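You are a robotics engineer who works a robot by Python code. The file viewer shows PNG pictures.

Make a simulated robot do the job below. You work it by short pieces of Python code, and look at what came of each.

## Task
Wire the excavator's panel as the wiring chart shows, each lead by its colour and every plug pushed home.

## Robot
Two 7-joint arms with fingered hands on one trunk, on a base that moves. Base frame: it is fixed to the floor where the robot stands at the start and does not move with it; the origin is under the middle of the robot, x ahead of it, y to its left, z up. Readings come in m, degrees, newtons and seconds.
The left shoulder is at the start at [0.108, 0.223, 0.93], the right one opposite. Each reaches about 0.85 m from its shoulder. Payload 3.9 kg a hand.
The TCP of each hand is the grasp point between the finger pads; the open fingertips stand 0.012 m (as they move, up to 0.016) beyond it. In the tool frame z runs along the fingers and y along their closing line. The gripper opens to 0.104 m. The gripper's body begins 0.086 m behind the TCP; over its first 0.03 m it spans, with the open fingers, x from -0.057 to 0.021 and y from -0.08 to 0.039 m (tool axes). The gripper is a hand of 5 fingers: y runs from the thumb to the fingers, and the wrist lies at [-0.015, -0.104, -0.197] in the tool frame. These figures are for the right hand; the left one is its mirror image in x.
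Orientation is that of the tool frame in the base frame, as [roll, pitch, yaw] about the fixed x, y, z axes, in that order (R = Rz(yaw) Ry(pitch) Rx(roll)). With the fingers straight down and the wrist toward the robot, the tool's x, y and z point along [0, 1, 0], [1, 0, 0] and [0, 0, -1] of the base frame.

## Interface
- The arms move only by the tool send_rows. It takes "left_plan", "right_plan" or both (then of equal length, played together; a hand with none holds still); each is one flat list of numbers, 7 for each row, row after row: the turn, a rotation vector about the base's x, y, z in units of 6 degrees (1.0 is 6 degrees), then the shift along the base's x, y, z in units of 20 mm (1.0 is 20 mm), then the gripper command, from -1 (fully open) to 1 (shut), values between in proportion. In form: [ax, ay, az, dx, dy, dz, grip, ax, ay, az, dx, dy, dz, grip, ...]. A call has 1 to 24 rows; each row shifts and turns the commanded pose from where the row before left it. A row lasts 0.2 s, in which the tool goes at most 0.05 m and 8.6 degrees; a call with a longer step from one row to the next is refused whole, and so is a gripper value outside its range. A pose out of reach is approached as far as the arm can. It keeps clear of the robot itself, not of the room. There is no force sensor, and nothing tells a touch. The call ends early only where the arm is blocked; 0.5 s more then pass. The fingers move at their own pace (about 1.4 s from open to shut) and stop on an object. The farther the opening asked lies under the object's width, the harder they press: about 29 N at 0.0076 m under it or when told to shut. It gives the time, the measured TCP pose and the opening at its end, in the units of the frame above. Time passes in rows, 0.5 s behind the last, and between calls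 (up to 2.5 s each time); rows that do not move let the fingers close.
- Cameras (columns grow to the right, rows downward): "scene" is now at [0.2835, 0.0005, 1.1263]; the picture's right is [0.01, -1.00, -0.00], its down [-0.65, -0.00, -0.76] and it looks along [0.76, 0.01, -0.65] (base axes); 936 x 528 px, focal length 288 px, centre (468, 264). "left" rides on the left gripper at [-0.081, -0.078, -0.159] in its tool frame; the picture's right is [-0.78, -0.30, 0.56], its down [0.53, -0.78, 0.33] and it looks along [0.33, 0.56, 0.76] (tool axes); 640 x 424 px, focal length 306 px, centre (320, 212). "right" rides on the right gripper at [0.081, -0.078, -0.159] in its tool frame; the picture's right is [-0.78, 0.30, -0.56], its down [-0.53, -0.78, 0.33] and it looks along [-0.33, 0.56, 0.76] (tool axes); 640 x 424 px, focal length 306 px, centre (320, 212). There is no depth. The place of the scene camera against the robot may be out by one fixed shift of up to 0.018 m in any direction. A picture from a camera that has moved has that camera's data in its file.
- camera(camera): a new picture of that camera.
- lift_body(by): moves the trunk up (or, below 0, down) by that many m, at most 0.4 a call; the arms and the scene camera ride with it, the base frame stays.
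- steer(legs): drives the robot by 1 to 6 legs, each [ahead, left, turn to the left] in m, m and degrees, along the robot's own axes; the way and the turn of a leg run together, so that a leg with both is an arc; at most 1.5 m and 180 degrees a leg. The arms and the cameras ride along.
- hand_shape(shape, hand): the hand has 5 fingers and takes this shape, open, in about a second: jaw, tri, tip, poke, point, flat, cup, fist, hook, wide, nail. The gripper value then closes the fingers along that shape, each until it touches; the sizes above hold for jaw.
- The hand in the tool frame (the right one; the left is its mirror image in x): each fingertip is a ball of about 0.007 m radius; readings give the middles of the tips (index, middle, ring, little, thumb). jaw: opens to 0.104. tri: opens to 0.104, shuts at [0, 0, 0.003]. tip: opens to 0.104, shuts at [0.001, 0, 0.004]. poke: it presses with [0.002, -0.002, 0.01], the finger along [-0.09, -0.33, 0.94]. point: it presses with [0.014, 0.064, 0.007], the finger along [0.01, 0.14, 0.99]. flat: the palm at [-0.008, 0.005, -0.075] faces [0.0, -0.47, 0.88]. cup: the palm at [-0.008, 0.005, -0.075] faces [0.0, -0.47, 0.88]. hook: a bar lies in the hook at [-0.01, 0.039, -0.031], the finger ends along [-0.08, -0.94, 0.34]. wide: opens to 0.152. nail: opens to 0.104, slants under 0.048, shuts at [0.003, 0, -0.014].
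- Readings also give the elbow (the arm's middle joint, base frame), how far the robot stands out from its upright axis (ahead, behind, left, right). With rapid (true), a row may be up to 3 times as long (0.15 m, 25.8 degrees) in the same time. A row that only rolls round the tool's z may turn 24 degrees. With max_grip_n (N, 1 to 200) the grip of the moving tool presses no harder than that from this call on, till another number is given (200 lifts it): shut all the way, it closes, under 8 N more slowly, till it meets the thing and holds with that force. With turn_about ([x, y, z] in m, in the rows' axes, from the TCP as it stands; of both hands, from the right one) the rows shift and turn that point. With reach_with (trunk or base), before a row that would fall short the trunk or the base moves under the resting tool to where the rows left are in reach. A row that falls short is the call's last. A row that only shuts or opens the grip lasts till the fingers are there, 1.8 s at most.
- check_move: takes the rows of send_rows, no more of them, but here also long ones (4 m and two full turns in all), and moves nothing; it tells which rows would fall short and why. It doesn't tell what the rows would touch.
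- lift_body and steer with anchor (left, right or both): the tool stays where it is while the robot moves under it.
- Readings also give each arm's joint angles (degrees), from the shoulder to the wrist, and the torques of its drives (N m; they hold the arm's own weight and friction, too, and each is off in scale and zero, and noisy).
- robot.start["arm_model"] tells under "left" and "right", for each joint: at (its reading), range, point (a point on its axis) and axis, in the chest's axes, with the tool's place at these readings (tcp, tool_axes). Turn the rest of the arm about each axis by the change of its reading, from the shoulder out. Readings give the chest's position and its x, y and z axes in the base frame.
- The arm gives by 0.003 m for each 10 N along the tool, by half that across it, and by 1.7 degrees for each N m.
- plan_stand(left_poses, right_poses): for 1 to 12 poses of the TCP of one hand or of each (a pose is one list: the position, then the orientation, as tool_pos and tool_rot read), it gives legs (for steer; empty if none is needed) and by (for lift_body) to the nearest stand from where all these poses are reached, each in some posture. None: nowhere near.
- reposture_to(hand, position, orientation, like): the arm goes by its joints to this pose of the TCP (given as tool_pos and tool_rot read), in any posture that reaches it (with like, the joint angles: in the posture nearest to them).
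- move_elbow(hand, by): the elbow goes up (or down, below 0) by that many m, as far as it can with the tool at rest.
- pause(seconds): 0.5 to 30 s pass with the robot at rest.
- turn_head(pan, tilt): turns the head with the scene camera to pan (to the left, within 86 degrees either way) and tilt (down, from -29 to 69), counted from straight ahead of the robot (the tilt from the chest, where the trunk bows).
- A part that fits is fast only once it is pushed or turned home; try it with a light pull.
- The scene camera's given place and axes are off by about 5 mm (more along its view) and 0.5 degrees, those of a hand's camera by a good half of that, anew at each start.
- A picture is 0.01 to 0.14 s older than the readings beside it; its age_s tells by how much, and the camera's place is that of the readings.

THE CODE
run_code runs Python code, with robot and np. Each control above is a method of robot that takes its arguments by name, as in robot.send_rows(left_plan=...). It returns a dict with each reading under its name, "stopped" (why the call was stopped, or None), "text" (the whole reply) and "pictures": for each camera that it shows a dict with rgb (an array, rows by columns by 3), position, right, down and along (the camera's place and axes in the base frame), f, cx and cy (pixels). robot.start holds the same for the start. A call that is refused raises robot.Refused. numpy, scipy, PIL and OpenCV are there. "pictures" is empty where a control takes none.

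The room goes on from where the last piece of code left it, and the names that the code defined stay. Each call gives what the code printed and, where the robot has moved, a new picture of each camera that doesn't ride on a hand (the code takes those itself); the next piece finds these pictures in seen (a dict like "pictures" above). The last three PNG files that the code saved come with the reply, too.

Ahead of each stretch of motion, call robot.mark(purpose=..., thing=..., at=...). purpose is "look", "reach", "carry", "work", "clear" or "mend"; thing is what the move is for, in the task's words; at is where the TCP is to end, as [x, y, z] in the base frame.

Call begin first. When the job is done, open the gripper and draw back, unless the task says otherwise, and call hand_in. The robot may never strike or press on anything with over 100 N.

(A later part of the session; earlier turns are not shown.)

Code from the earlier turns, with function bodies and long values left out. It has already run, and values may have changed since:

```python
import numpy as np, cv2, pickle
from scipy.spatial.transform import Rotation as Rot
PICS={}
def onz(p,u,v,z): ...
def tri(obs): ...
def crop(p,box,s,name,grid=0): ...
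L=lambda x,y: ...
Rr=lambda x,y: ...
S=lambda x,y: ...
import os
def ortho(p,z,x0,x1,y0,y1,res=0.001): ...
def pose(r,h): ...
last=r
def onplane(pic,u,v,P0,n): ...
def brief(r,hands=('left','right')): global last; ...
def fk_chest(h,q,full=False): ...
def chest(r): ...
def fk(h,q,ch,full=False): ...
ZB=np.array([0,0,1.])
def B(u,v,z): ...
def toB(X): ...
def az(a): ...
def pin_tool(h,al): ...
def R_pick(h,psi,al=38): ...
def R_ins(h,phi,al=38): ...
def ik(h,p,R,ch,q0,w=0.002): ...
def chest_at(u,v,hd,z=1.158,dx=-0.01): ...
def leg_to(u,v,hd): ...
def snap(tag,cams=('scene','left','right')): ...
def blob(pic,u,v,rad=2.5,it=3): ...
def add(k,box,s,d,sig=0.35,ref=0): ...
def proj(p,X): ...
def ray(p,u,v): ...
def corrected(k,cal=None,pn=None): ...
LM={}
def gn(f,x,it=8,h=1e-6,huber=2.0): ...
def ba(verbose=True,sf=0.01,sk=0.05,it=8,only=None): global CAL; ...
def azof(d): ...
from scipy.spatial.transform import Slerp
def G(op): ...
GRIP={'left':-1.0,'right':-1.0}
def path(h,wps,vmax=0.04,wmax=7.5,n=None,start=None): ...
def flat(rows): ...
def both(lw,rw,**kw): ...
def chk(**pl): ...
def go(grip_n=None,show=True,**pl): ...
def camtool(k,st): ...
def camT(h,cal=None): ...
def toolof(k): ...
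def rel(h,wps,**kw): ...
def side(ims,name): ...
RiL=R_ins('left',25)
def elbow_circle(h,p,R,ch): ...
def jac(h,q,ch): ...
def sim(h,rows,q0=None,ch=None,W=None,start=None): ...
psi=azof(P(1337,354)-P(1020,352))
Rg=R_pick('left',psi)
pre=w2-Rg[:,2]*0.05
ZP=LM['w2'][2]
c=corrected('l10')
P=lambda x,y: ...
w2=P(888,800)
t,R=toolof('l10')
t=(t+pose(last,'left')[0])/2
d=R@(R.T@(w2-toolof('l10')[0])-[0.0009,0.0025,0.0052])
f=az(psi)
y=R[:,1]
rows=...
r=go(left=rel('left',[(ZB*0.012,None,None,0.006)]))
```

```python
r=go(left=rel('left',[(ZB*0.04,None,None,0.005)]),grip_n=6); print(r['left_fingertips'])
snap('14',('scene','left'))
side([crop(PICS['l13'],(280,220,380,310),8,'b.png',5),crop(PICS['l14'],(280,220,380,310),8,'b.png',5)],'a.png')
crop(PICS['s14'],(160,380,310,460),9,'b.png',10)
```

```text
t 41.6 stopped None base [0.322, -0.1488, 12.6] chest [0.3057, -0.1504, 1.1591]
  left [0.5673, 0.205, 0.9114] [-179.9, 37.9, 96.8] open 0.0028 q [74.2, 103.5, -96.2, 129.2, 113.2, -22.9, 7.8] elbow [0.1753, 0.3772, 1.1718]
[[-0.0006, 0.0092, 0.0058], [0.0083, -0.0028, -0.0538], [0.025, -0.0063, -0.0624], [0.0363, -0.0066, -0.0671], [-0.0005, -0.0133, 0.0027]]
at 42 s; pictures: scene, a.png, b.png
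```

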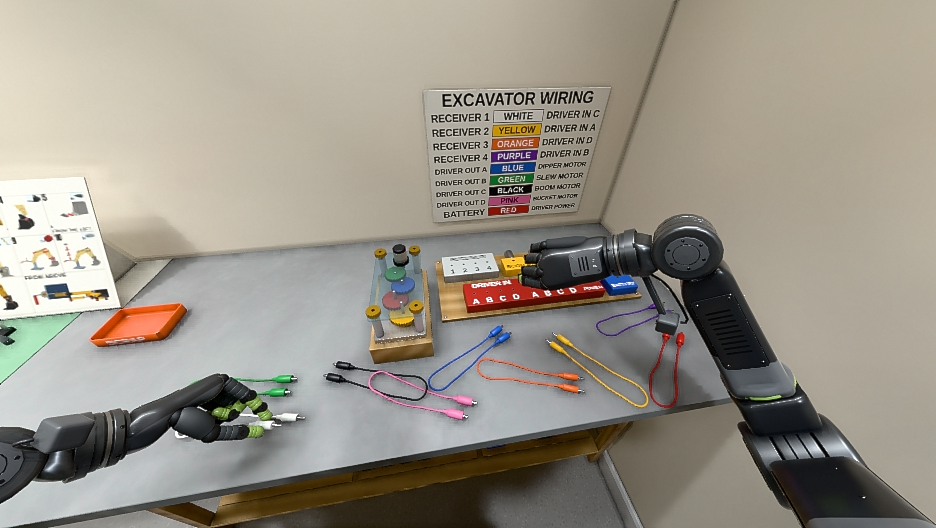

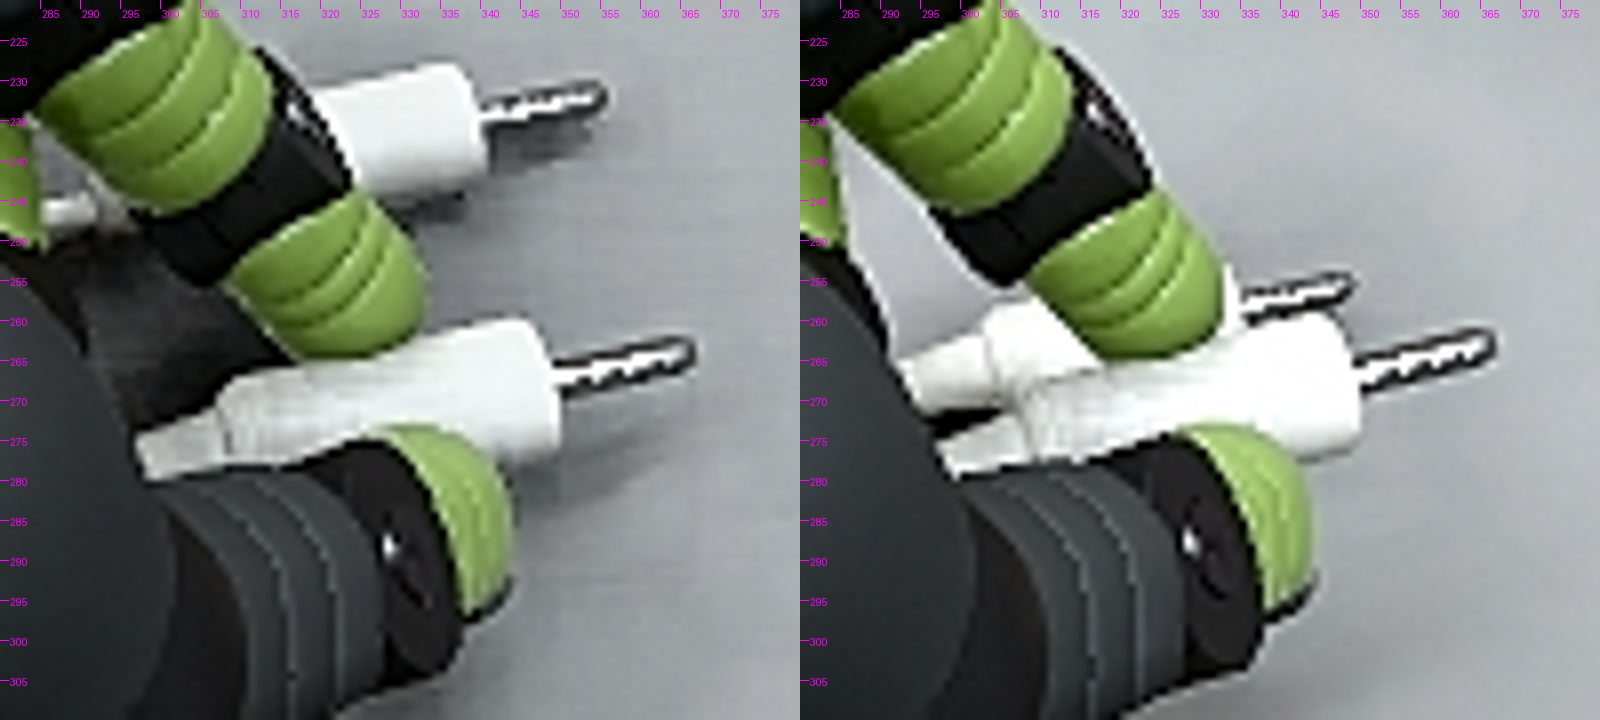

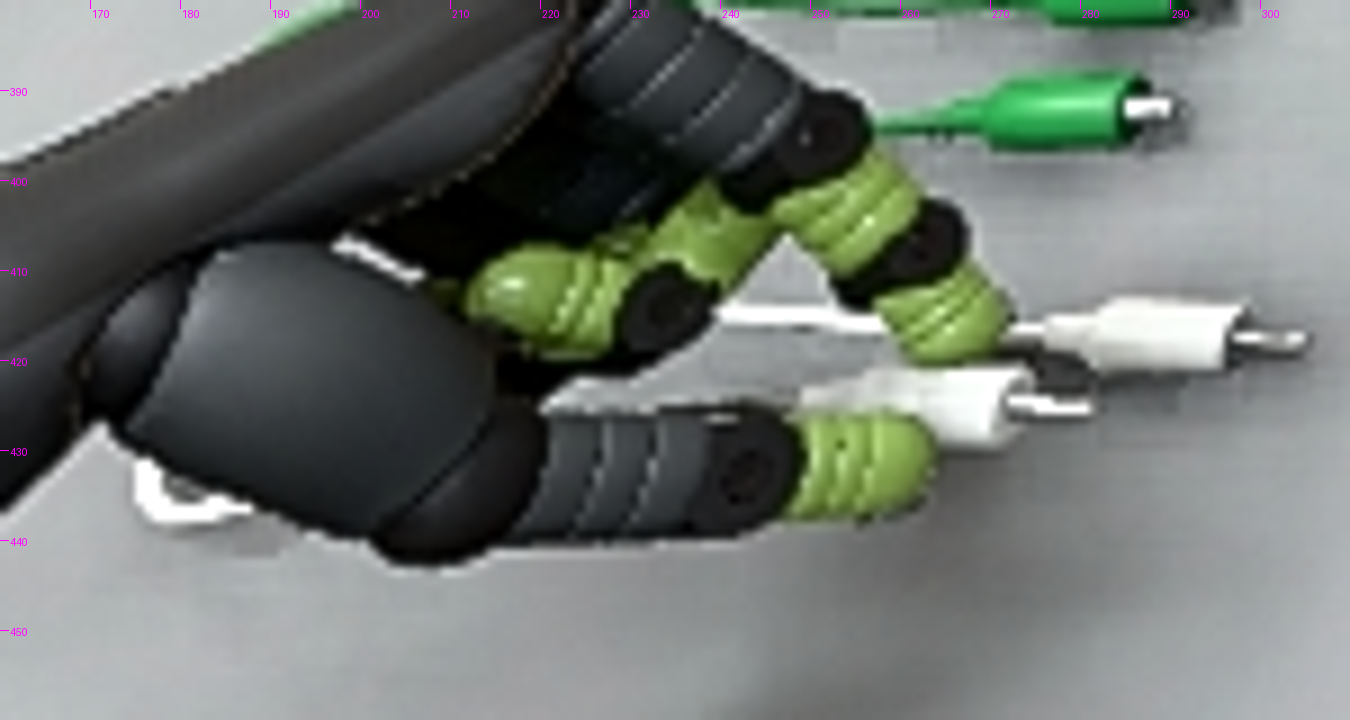

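```python
p0,R0=pose(last,'left')
Rm=Slerp([0,1],Rot.from_matrix(np.array([R0,RiL])))
r=go(left=path('left',[(B(0.62,0.02,1.10),Rm(0.5).as_matrix())],vmax=0.028),grip_n=6); print(r['left_fingertips'])
snap('15',('scene','left'))
side([crop(PICS['l14'],(280,220,380,310),8,'b.png',5),crop(PICS['l15'],(280,220,380,310),8,'b.png',5)],'a.png')
crop(PICS['l15'],(0,0,640,424),2,'b.png')
```

```text
t 43.9 stopped None base [0.322, -0.1488, 12.6] chest [0.3058, -0.1505, 1.1591]
  left [0.5846, 0.2033, 1.1015] [168.4, -6.7, 71.3] open 0.0 q [86.5, 97.1, -53.8, 139.8, 96.0, -62.4, 14.2] elbow [0.2048, 0.3893, 1.1715]
[[-0.0019, 0.0042, 0.0046], [0.009, -0.0039, -0.0472], [0.0245, -0.0067, -0.0556], [0.0366, -0.0082, -0.0624], [-0.0003, -0.0066, 0.0045]]
at 44 s; pictures: scene, a.png, b.png
```

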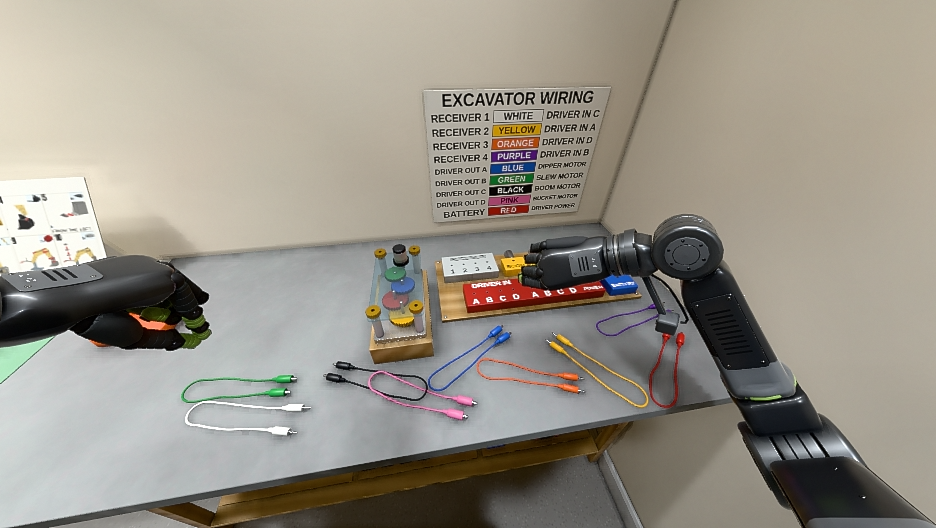

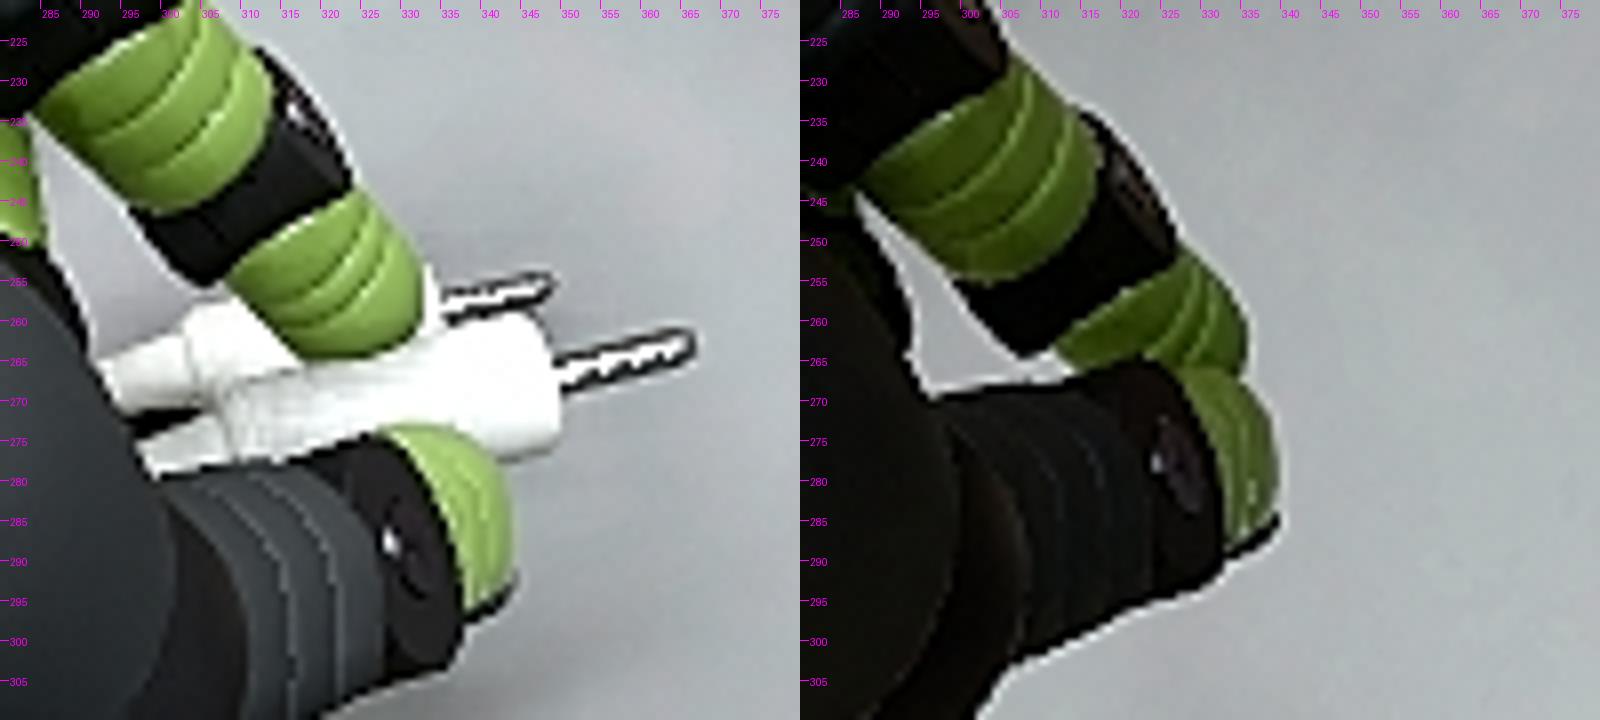

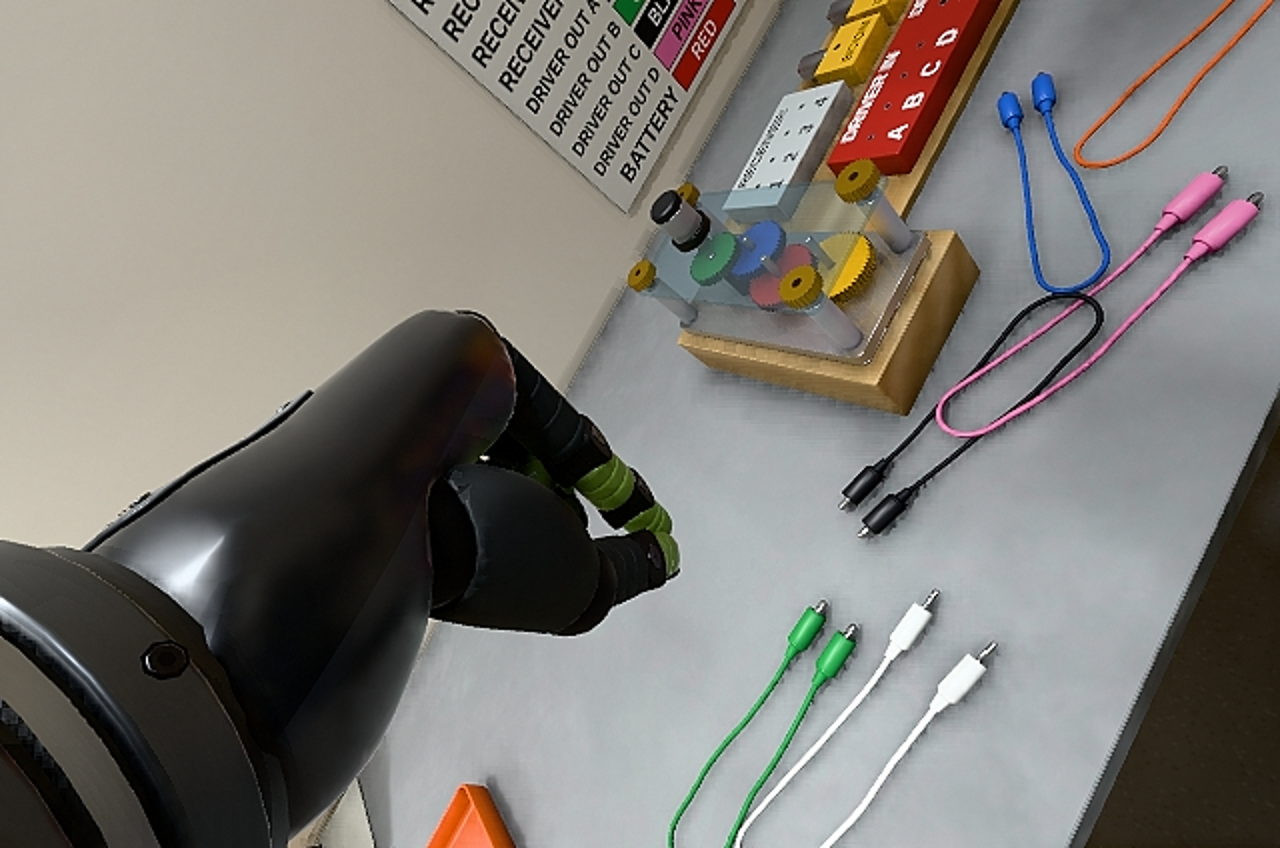

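```python
c=corrected('l15'); P=lambda x,y:onz(c,x/2,y/2,ZP)
w2=P(961,680); psi=azof(P(996,644)-P(934,709)); print(toB(w2),psi,toB(P(910,627)))
Rg=R_pick('left',psi); pre=w2-Rg[:,2]*0.045
robot.mark(purpose='mend',thing='white lead, first plug',at=w2.tolist())
rows=path('left',[(pre,Rg,G(0.020),0.035)])
r=go(left=rows,grip_n=10); print(r['left_fingertips'])
snap('16',('scene','left'))
crop(PICS['l16'],(270,200,400,310),10,'b.png',5)
```

```text
[0.6087 0.017  0.8582] -106.75692034233266 [0.645  0.0046 0.8582]
t 46.9 stopped None base [0.322, -0.1488, 12.6] chest [0.307, -0.1507, 1.1571]
  left [0.5775, 0.2256, 0.8915] [179.3, 38.0, 89.8] open 0.0204 q [70.4, 99.1, -93.7, 119.8, 131.6, -28.0, -15.1] elbow [0.1975, 0.3876, 1.1672]
[[-0.0004, 0.0162, 0.0037], [0.0092, -0.0031, -0.0469], [0.0245, -0.0067, -0.0556], [0.0366, -0.0082, -0.0624], [-0.0005, -0.0185, 0.0029]]
at 47 s; pictures: scene, b.png
```

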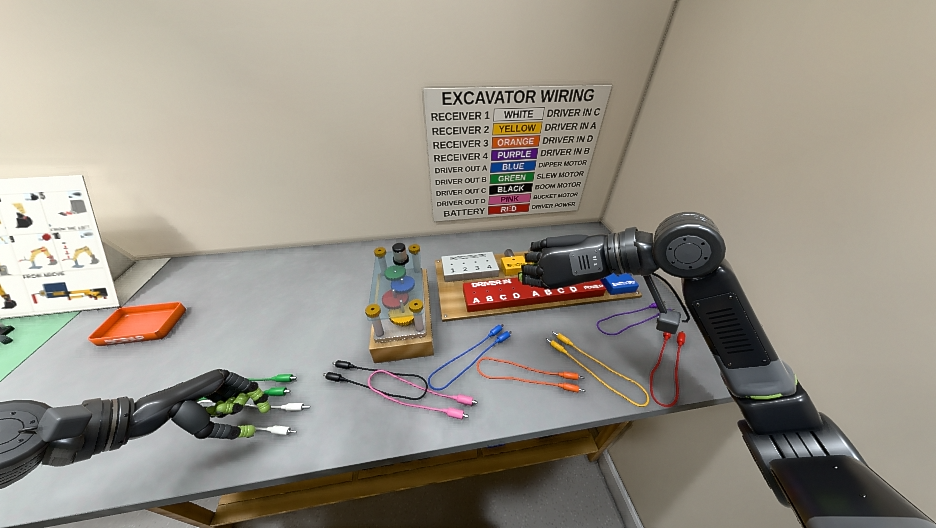

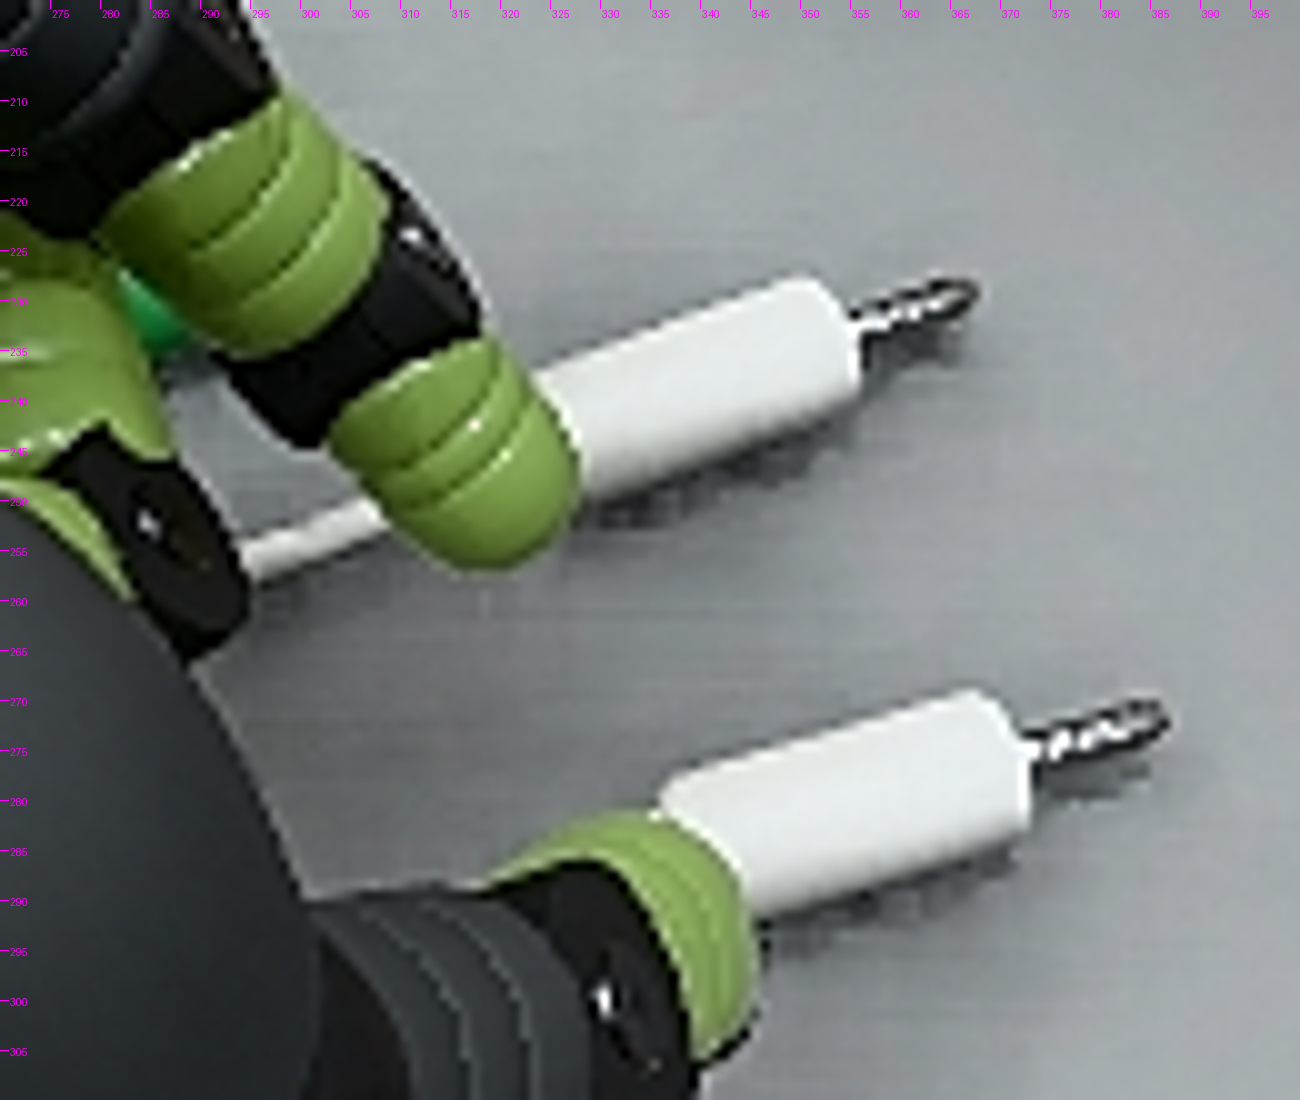

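```python
c=corrected('l16'); P=lambda x,y:onz(c,270+x/10,200+y/10,ZP)
w2=P(848,802); t,R=toolof('l16'); ps=azof(P(1170,716)-w2); print(toB(w2),R.T@(w2-t),ps,azof(R[:,2]),t,pose(last,'left')[0])
Rg=R_pick('left',ps+3)
tgt=w2-Rg@[0.0009,-0.0008,0.0052]-az(ps)*0.002; tgt[2]=0.8603
d=tgt-t; d[2]=tgt[2]-(t[2]+pose(last,'left')[0][2])/2
dR=Rot.from_matrix(Rg@pose(last,'left')[1].T)
r=go(left=rel('left',[(d+ZB*0.008,dR,None,0.018),(d,dR,None,0.005)])); print(r['left_fingertips'],r['left_joint torques'])
snap('17',('left',))
r=go(left=np.array([[0,0,0,0,0,0,1.0]]),grip_n=10); print(r['left_fingertips'])
snap('18',('left',))
robot.mark(purpose='carry',thing='white lead',at=B(0.8,-0.3,1.36).tolist())
r=go(left=rel('left',[(ZB*0.04,None,None,0.008)])); print(r['left_fingertips'])
snap('19',('scene','left'))
def strip(keys,box=(285,235,375,305),s=6,name='a.png'): side([crop(PICS[k],box,s,name,10) for k in keys],name)
strip(['l17','l18','l19'])
```

```text
[0.608  0.0176 0.8582] [ 0.0004 -0.001   0.0442] -107.49573725328264 -106.62913307716533 [0.5755 0.2255 0.8932] [0.5775 0.2256 0.8915]
t 48.2 stopped None base [0.322, -0.1488, 12.6] chest [0.3067, -0.1512, 1.1572]
  left [0.5782, 0.2035, 0.8628] [-179.4, 38.5, 93.3] open 0.0211 q [65.8, 96.1, -95.7, 122.2, 125.5, -18.7, -9.6] elbow [0.2132, 0.3937, 1.162]
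[[-0.0004, 0.0162, 0.0037], [0.0092, -0.0031, -0.0469], [0.0245, -0.0067, -0.0556], [0.0366, -0.0082, -0.0624], [-0.0005, -0.0185, 0.0029]] [3.05, 5.59, 3.31, 0.44, -0.16, 0.25, -0.16]
t 48.9 stopped None base [0.322, -0.1488, 12.6] chest [0.3068, -0.151, 1.1572]
  left [0.5783, 0.2037, 0.8627] [-179.4, 38.5, 93.3] open 0.009 q [65.7, 96.1, -95.7, 122.3, 125.5, -18.7, -9.5] elbow [0.2132, 0.3937, 1.162]
[[-0.0012, 0.0122, 0.0047], [0.0092, -0.0031, -0.0469], [0.0245, -0.0067, -0.0556], [0.0366, -0.0082, -0.0624], [-0.0013, -0.0133, 0.0028]]
t 50.8 stopped None base [0.322, -0.1488, 12.6] chest [0.307, -0.1508, 1.1571]
  left [0.5768, 0.2025, 0.9009] [-179.2, 38.2, 93.5] open 0.0001 q [66.6, 99.8, -89.5, 125.7, 121.0, -23.9, -0.8] elbow [0.1957, 0.385, 1.1708]
[[-0.0039, 0.0039, 0.004], [0.0095, -0.0033, -0.0517], [0.0242, -0.0065, -0.0602], [0.0356, -0.0083, -0.0651], [0.0, -0.0058, 0.0021]]
at 51 s; pictures: scene, a.png
```

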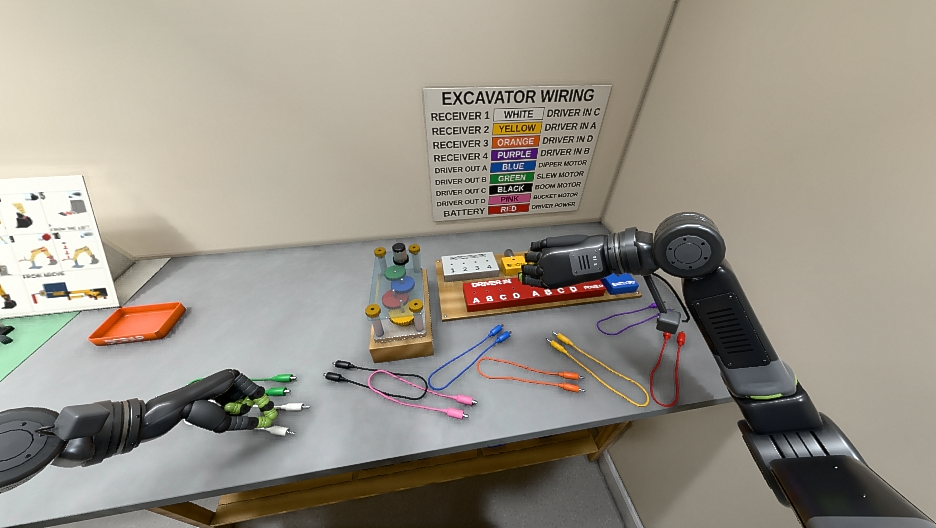

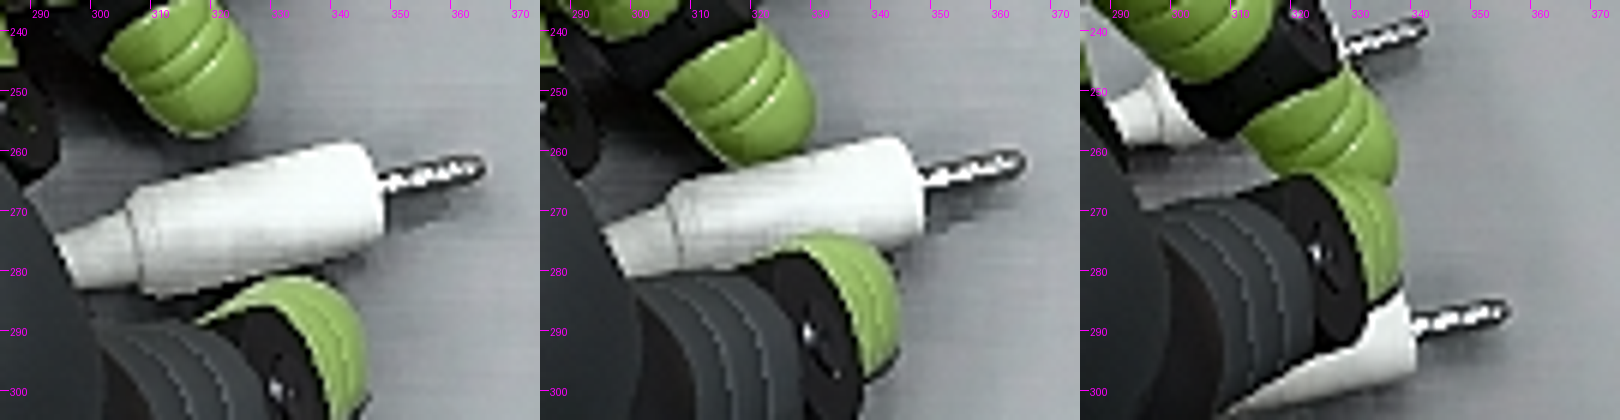

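```python
robot.mark(purpose='mend',thing='white lead, first plug',at=w2.tolist())
r=robot.hand_shape(shape='nail',hand='left'); brief(r,('left',)); print(r['left_fingertips']); GRIP['left']=-1.0
r=go(left=np.array([[0,0,0,0,0,0,G(0.022)]]),grip_n=5); print(r['left_fingertips'])
snap('20',('scene','left'))
crop(PICS['l20'],(230,170,400,340),7,'a.png',10)
crop(PICS['s20'],(170,365,320,460),9,'b.png',10)
```

```text
t 51.7 stopped None base [0.322, -0.1488, 12.6] chest [0.307, -0.1507, 1.1571]
  left [0.5768, 0.2026, 0.9007] [-179.2, 38.2, 93.5] open 0.0952 q [66.6, 99.7, -89.6, 125.6, 121.0, -23.9, -0.9] elbow [0.1957, 0.385, 1.1708]
[[0.0004, 0.0547, 0.003], [0.0095, -0.004, -0.048], [0.0242, -0.009, -0.0582], [0.036, -0.0078, -0.0652], [0.0, -0.0551, 0.003]]
t 54.3 stopped None base [0.322, -0.1488, 12.6] chest [0.307, -0.1507, 1.1571]
  left [0.5768, 0.2026, 0.9007] [-179.2, 38.2, 93.5] open 0.0222 q [66.6, 99.7, -89.6, 125.6, 121.0, -23.9, -0.9] elbow [0.1957, 0.385, 1.1708]
[[-0.0019, 0.0182, -0.0147], [0.0091, -0.0046, -0.0472], [0.025, -0.0069, -0.055], [0.0373, -0.0095, -0.0614], [-0.0028, -0.0188, -0.0142]]
at 54 s; pictures: scene, a.png, b.png
```

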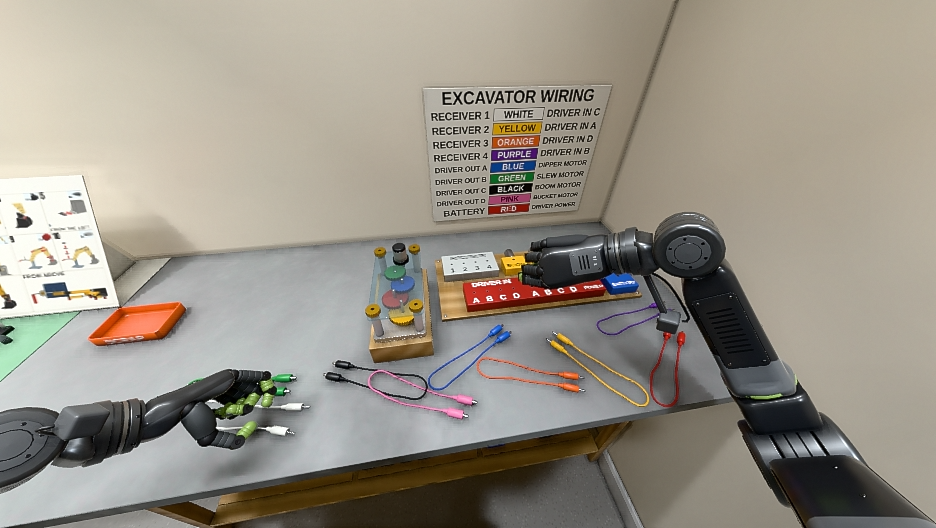

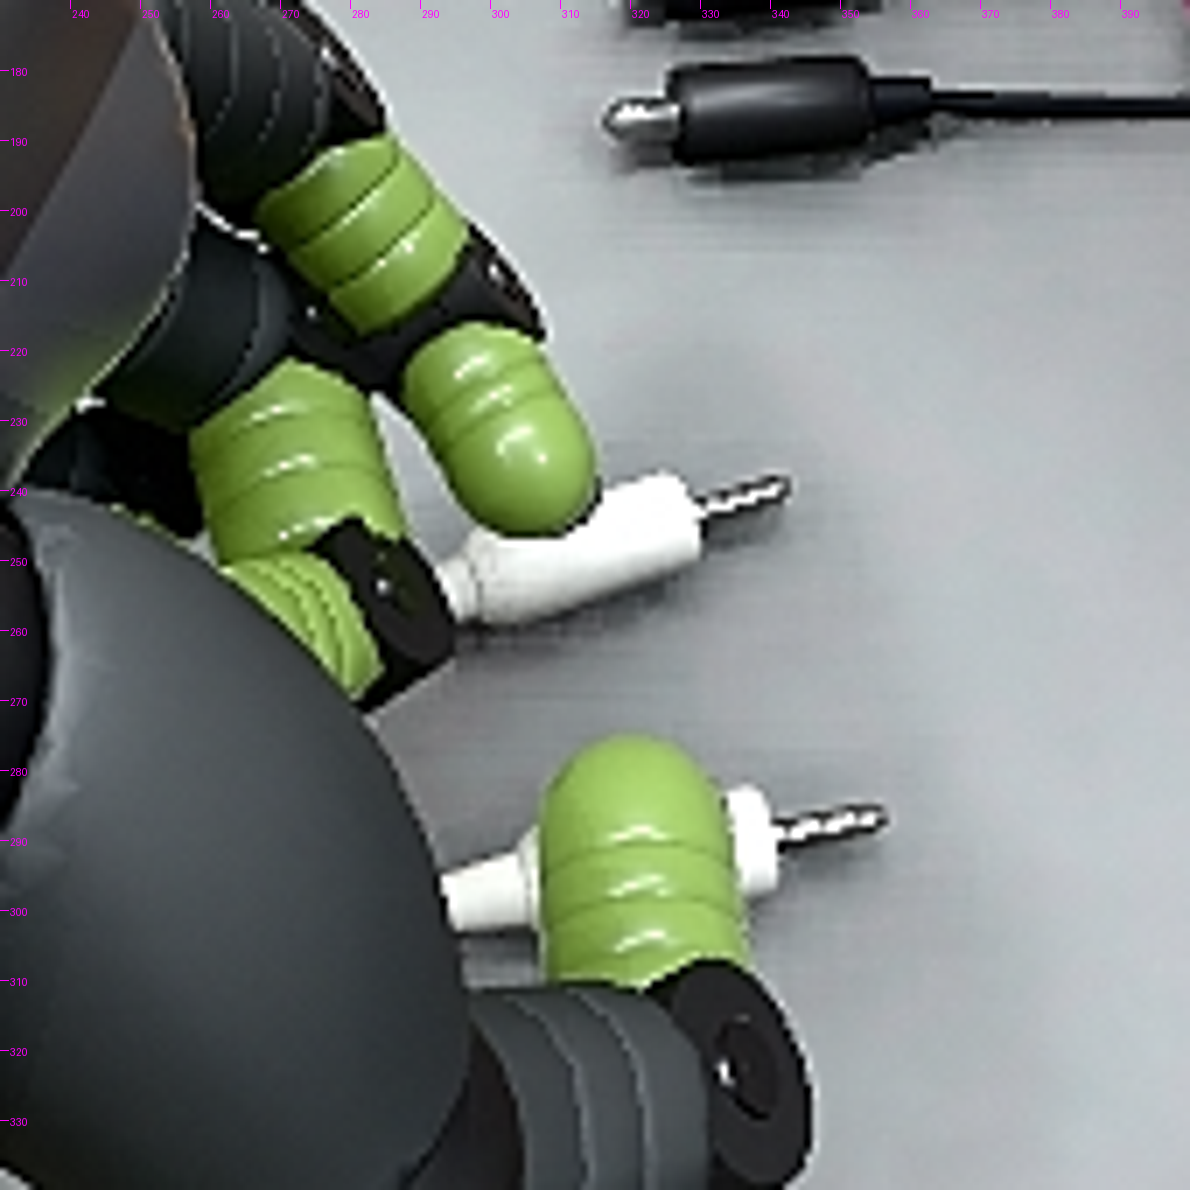

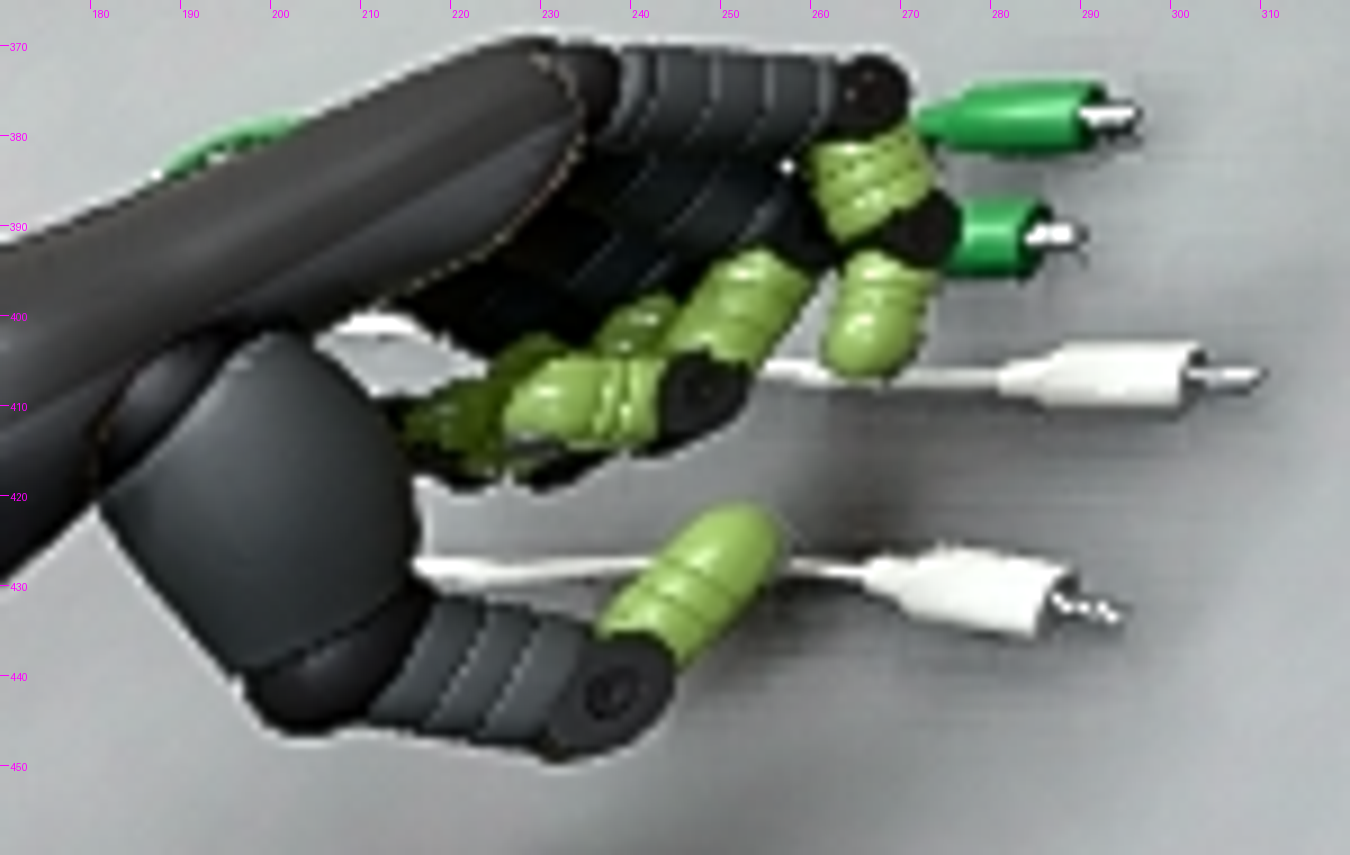

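```python
c=corrected('l20'); P=lambda x,y:onz(c,230+x/7,170+y/7,ZP)
tip,back=P(791,485),P(468,580); dd=(tip-back)/np.linalg.norm(tip-back); w1=(tip-dd*0.027+back+dd*0.013)/2; psi=azof(dd); print(toB(w1),psi,np.linalg.norm(tip-back))
c=corrected('s20'); print(toB(onz(c,170+1128/9,365+375/9,ZP)),toB(onz(c,170+990/9,365+590/9,ZP)))
Rg=R_pick('left',psi,0); NAILP={'left':np.array([-0.0023,-0.0003,-0.0145]),'right':np.array([0.0023,-0.0003,-0.0145])}
pre=w1-Rg@NAILP['left']+ZB*0.035
robot.mark(purpose='mend',thing='white lead, first plug',at=(w1-Rg@NAILP['left']).tolist())
rows=path('left',[(pre,Rg,G(0.021))]); print(len(rows),sim('left',rows)[-1])
r=go(left=rows,grip_n=5); print(r['left_fingertips'],r['left_joint torques'])
snap('21',('scene','left'))
crop(PICS['l21'],(250,190,400,340),7,'a.png',10)
```

```text
[0.6452 0.0067 0.8582] -101.42561304656635 0.0407988445312235
[0.6456 0.0037 0.8582] [0.609  0.0177 0.8582]
7 (array([ 64.9599,  82.3515, -80.082 , 138.8992,  41.5082, -60.0226,  62.0339]), array([0.3883, 0.2998, 1.1279]), array([0.5436, 0.0447, 1.0764]), np.float64(9.674230047886353e-09))
t 56.1 stopped None base [0.322, -0.1488, 12.6] chest [0.3078, -0.1511, 1.159]
  left [0.6151, 0.2017, 0.8783] [179.8, -0.1, 96.1] open 0.0215 q [68.1, 82.1, -84.2, 138.8, 40.2, -59.7, 63.4] elbow [0.2833, 0.403, 1.1324]
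[[-0.0019, 0.0184, -0.013], [0.0092, -0.0042, -0.0469], [0.025, -0.0069, -0.055], [0.0369, -0.0076, -0.0605], [-0.0028, -0.0188, -0.0142]] [5.62, 4.32, 4.59, 0.85, -0.58, 0.51, -0.06]
at 56 s; pictures: scene, a.png
```

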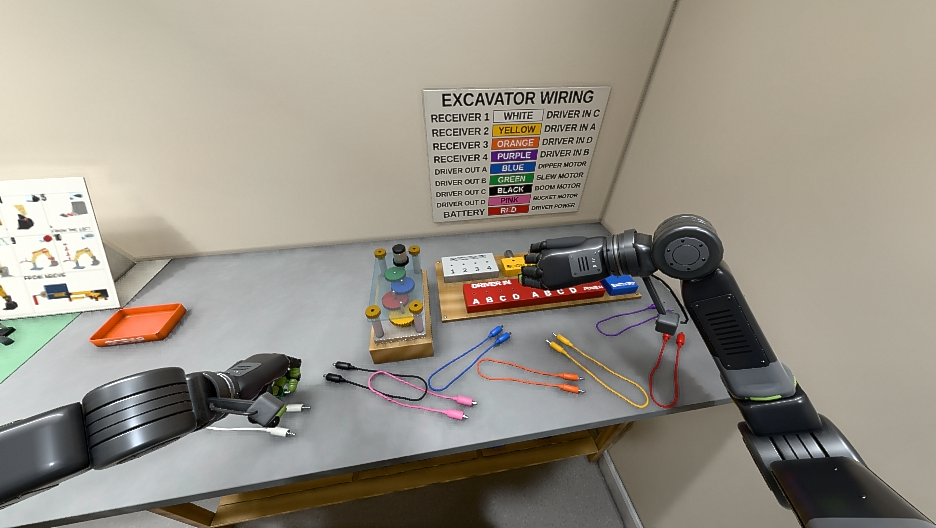

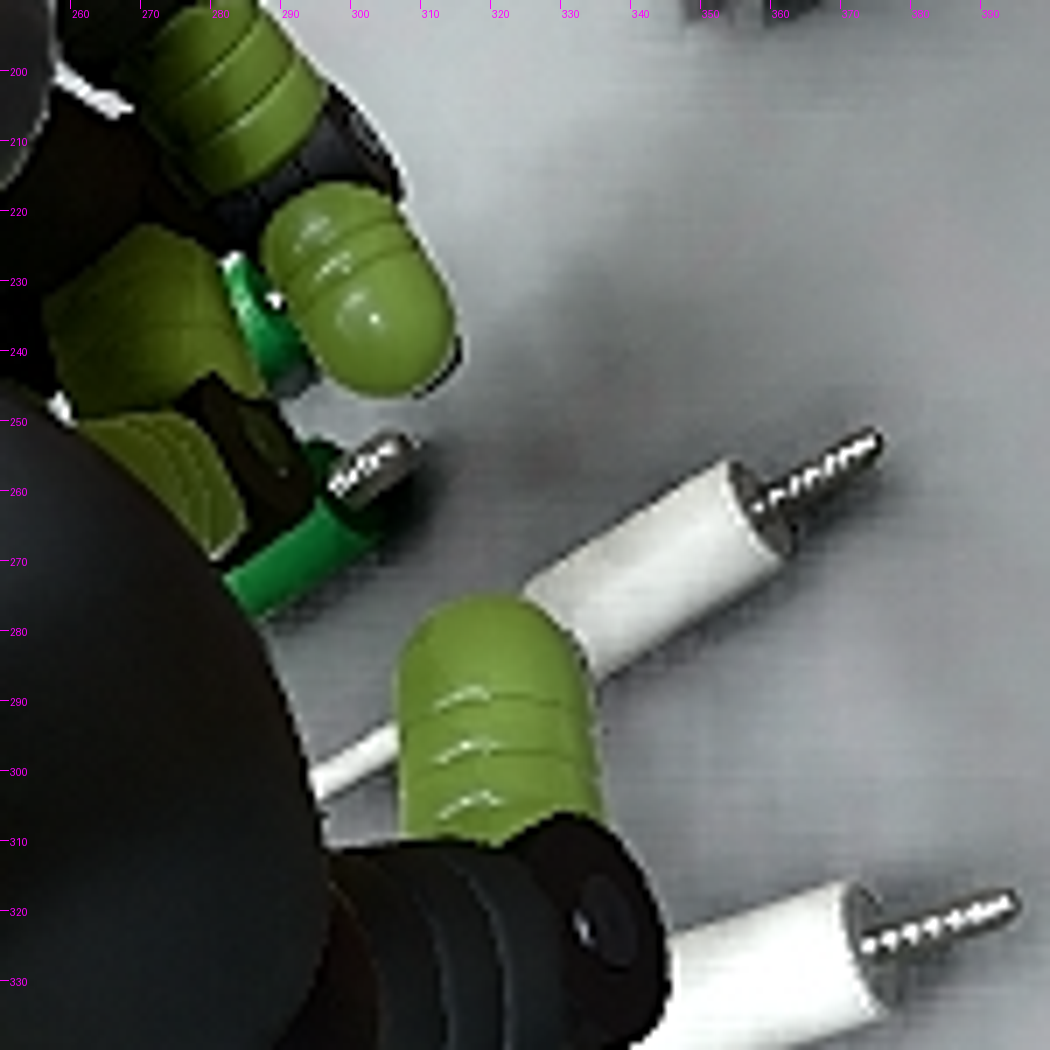

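```python
c=corrected('l21'); P=lambda x,y:onz(c,250+x/7,190+y/7,ZP)
face,tip=P(756,510),P(881,435); dd=(tip-face)/np.linalg.norm(tip-face); w1=face-dd*0.013; t,R=toolof('l21')
print(toB(w1),azof(dd),np.linalg.norm(tip-face),R.T@(w1-t),t,pose(last,'left')[0])
d=R@(R.T@(w1-t)-NAILP['left']-[0,-0.001,0]); d[2]+=0.0005; print(d)
r=go(left=rel('left',[(d+ZB*0.008,None,None,0.015),(d,None,None,0.005)])); print(r['left_fingertips'],r['left_joint torques'])
snap('22',('left',))
strip(['l22'],(260,200,380,330),7)
```

```text
[0.6437 0.0057 0.8582] -100.3814310130877 0.0144403317424226 [-0.0028 -0.0008  0.0208] [0.6131 0.2007 0.879 ] [0.6151 0.2017 0.8783]
[ 0.0006 -0.0004 -0.0348]
t 57.4 stopped None base [0.322, -0.1488, 12.6] chest [0.3079, -0.1496, 1.1587]
  left [0.6166, 0.1995, 0.8492] [-179.9, 0.0, 95.9] open 0.0214 q [64.2, 80.2, -86.0, 136.1, 34.7, -57.1, 65.5] elbow [0.2947, 0.4005, 1.1222]
[[-0.0019, 0.0184, -0.013], [0.0092, -0.0042, -0.0469], [0.025, -0.0069, -0.055], [0.0369, -0.0076, -0.0605], [-0.0025, -0.0178, -0.0155]] [2.68, 4.61, 0.74, 0.15, 0.19, -0.08, -0.16]
at 57 s; pictures: scene, a.png
```

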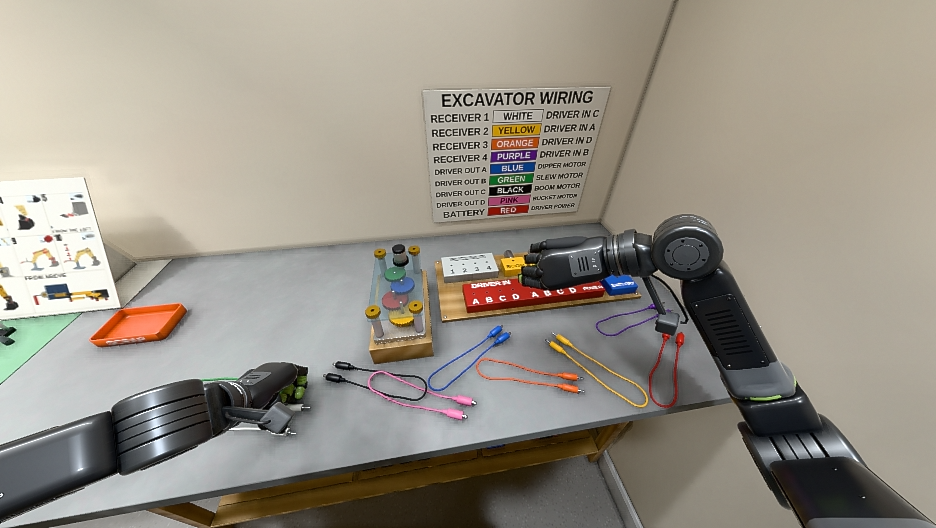

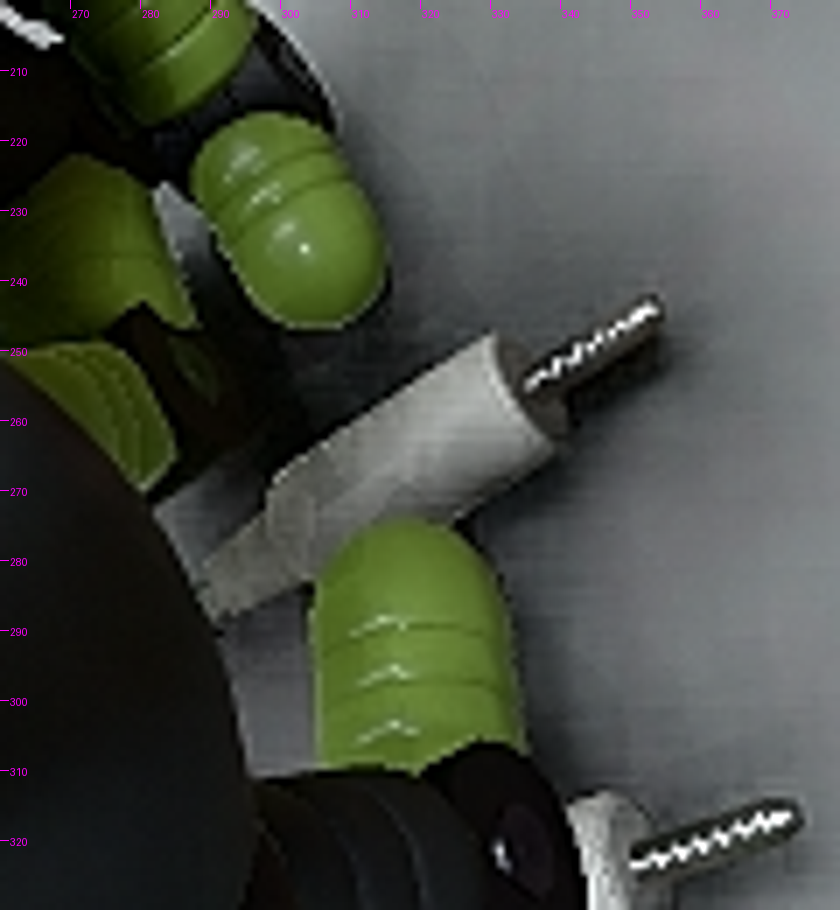

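```python
robot.mark(purpose='mend',thing='white lead, first plug',at=w1.tolist())
r=go(left=rel('left',[(ZB*0.052,None,None,0.025)]),show=False)
r=robot.hand_shape(shape='tri',hand='left'); brief(r,('left',)); print(r['left_fingertips']); GRIP['left']=-1.0
r=go(left=np.array([[0,0,0,0,0,0,G(0.021)]]),grip_n=6); print(r['left_fingertips'],r['left_joint torques'])
snap('23',('scene','left'))
crop(PICS['l23'],(250,190,410,340),7,'a.png',10)
crop(PICS['s23'],(200,340,330,450),8,'b.png',10)
```

```text
t 58.6 stopped None base [0.322, -0.1488, 12.6] chest [0.3064, -0.1514, 1.1592]
t 59.5 stopped None base [0.322, -0.1488, 12.6] chest [0.3064, -0.1514, 1.1592]
  left [0.615, 0.2015, 0.8955] [179.7, 0.0, 96.1] open 0.0964 q [69.0, 82.7, -81.1, 139.5, 44.4, -61.4, 61.3] elbow [0.2844, 0.4027, 1.1359]
[[-0.008, 0.0573, 0.0029], [0.0097, 0.0544, 0.0039], [0.025, -0.0069, -0.055], [0.0369, -0.0076, -0.0605], [-0.0007, -0.0573, 0.0025]]
t 61.7 stopped None base [0.322, -0.1488, 12.6] chest [0.3064, -0.1514, 1.1592]
  left [0.615, 0.2015, 0.8955] [179.7, 0.0, 96.1] open 0.0217 q [69.0, 82.7, -81.1, 139.5, 44.4, -61.4, 61.3] elbow [0.2844, 0.4027, 1.1359]
[[-0.0091, 0.0171, 0.0038], [0.0084, 0.0171, 0.0027], [0.025, -0.0069, -0.055], [0.0358, -0.0081, -0.0621], [-0.0001, -0.0197, 0.0027]] [6.4, 4.4, 4.75, 0.91, -0.64, 0.42, 0.01]
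at 62 s; pictures: scene, a.png, b.png
```

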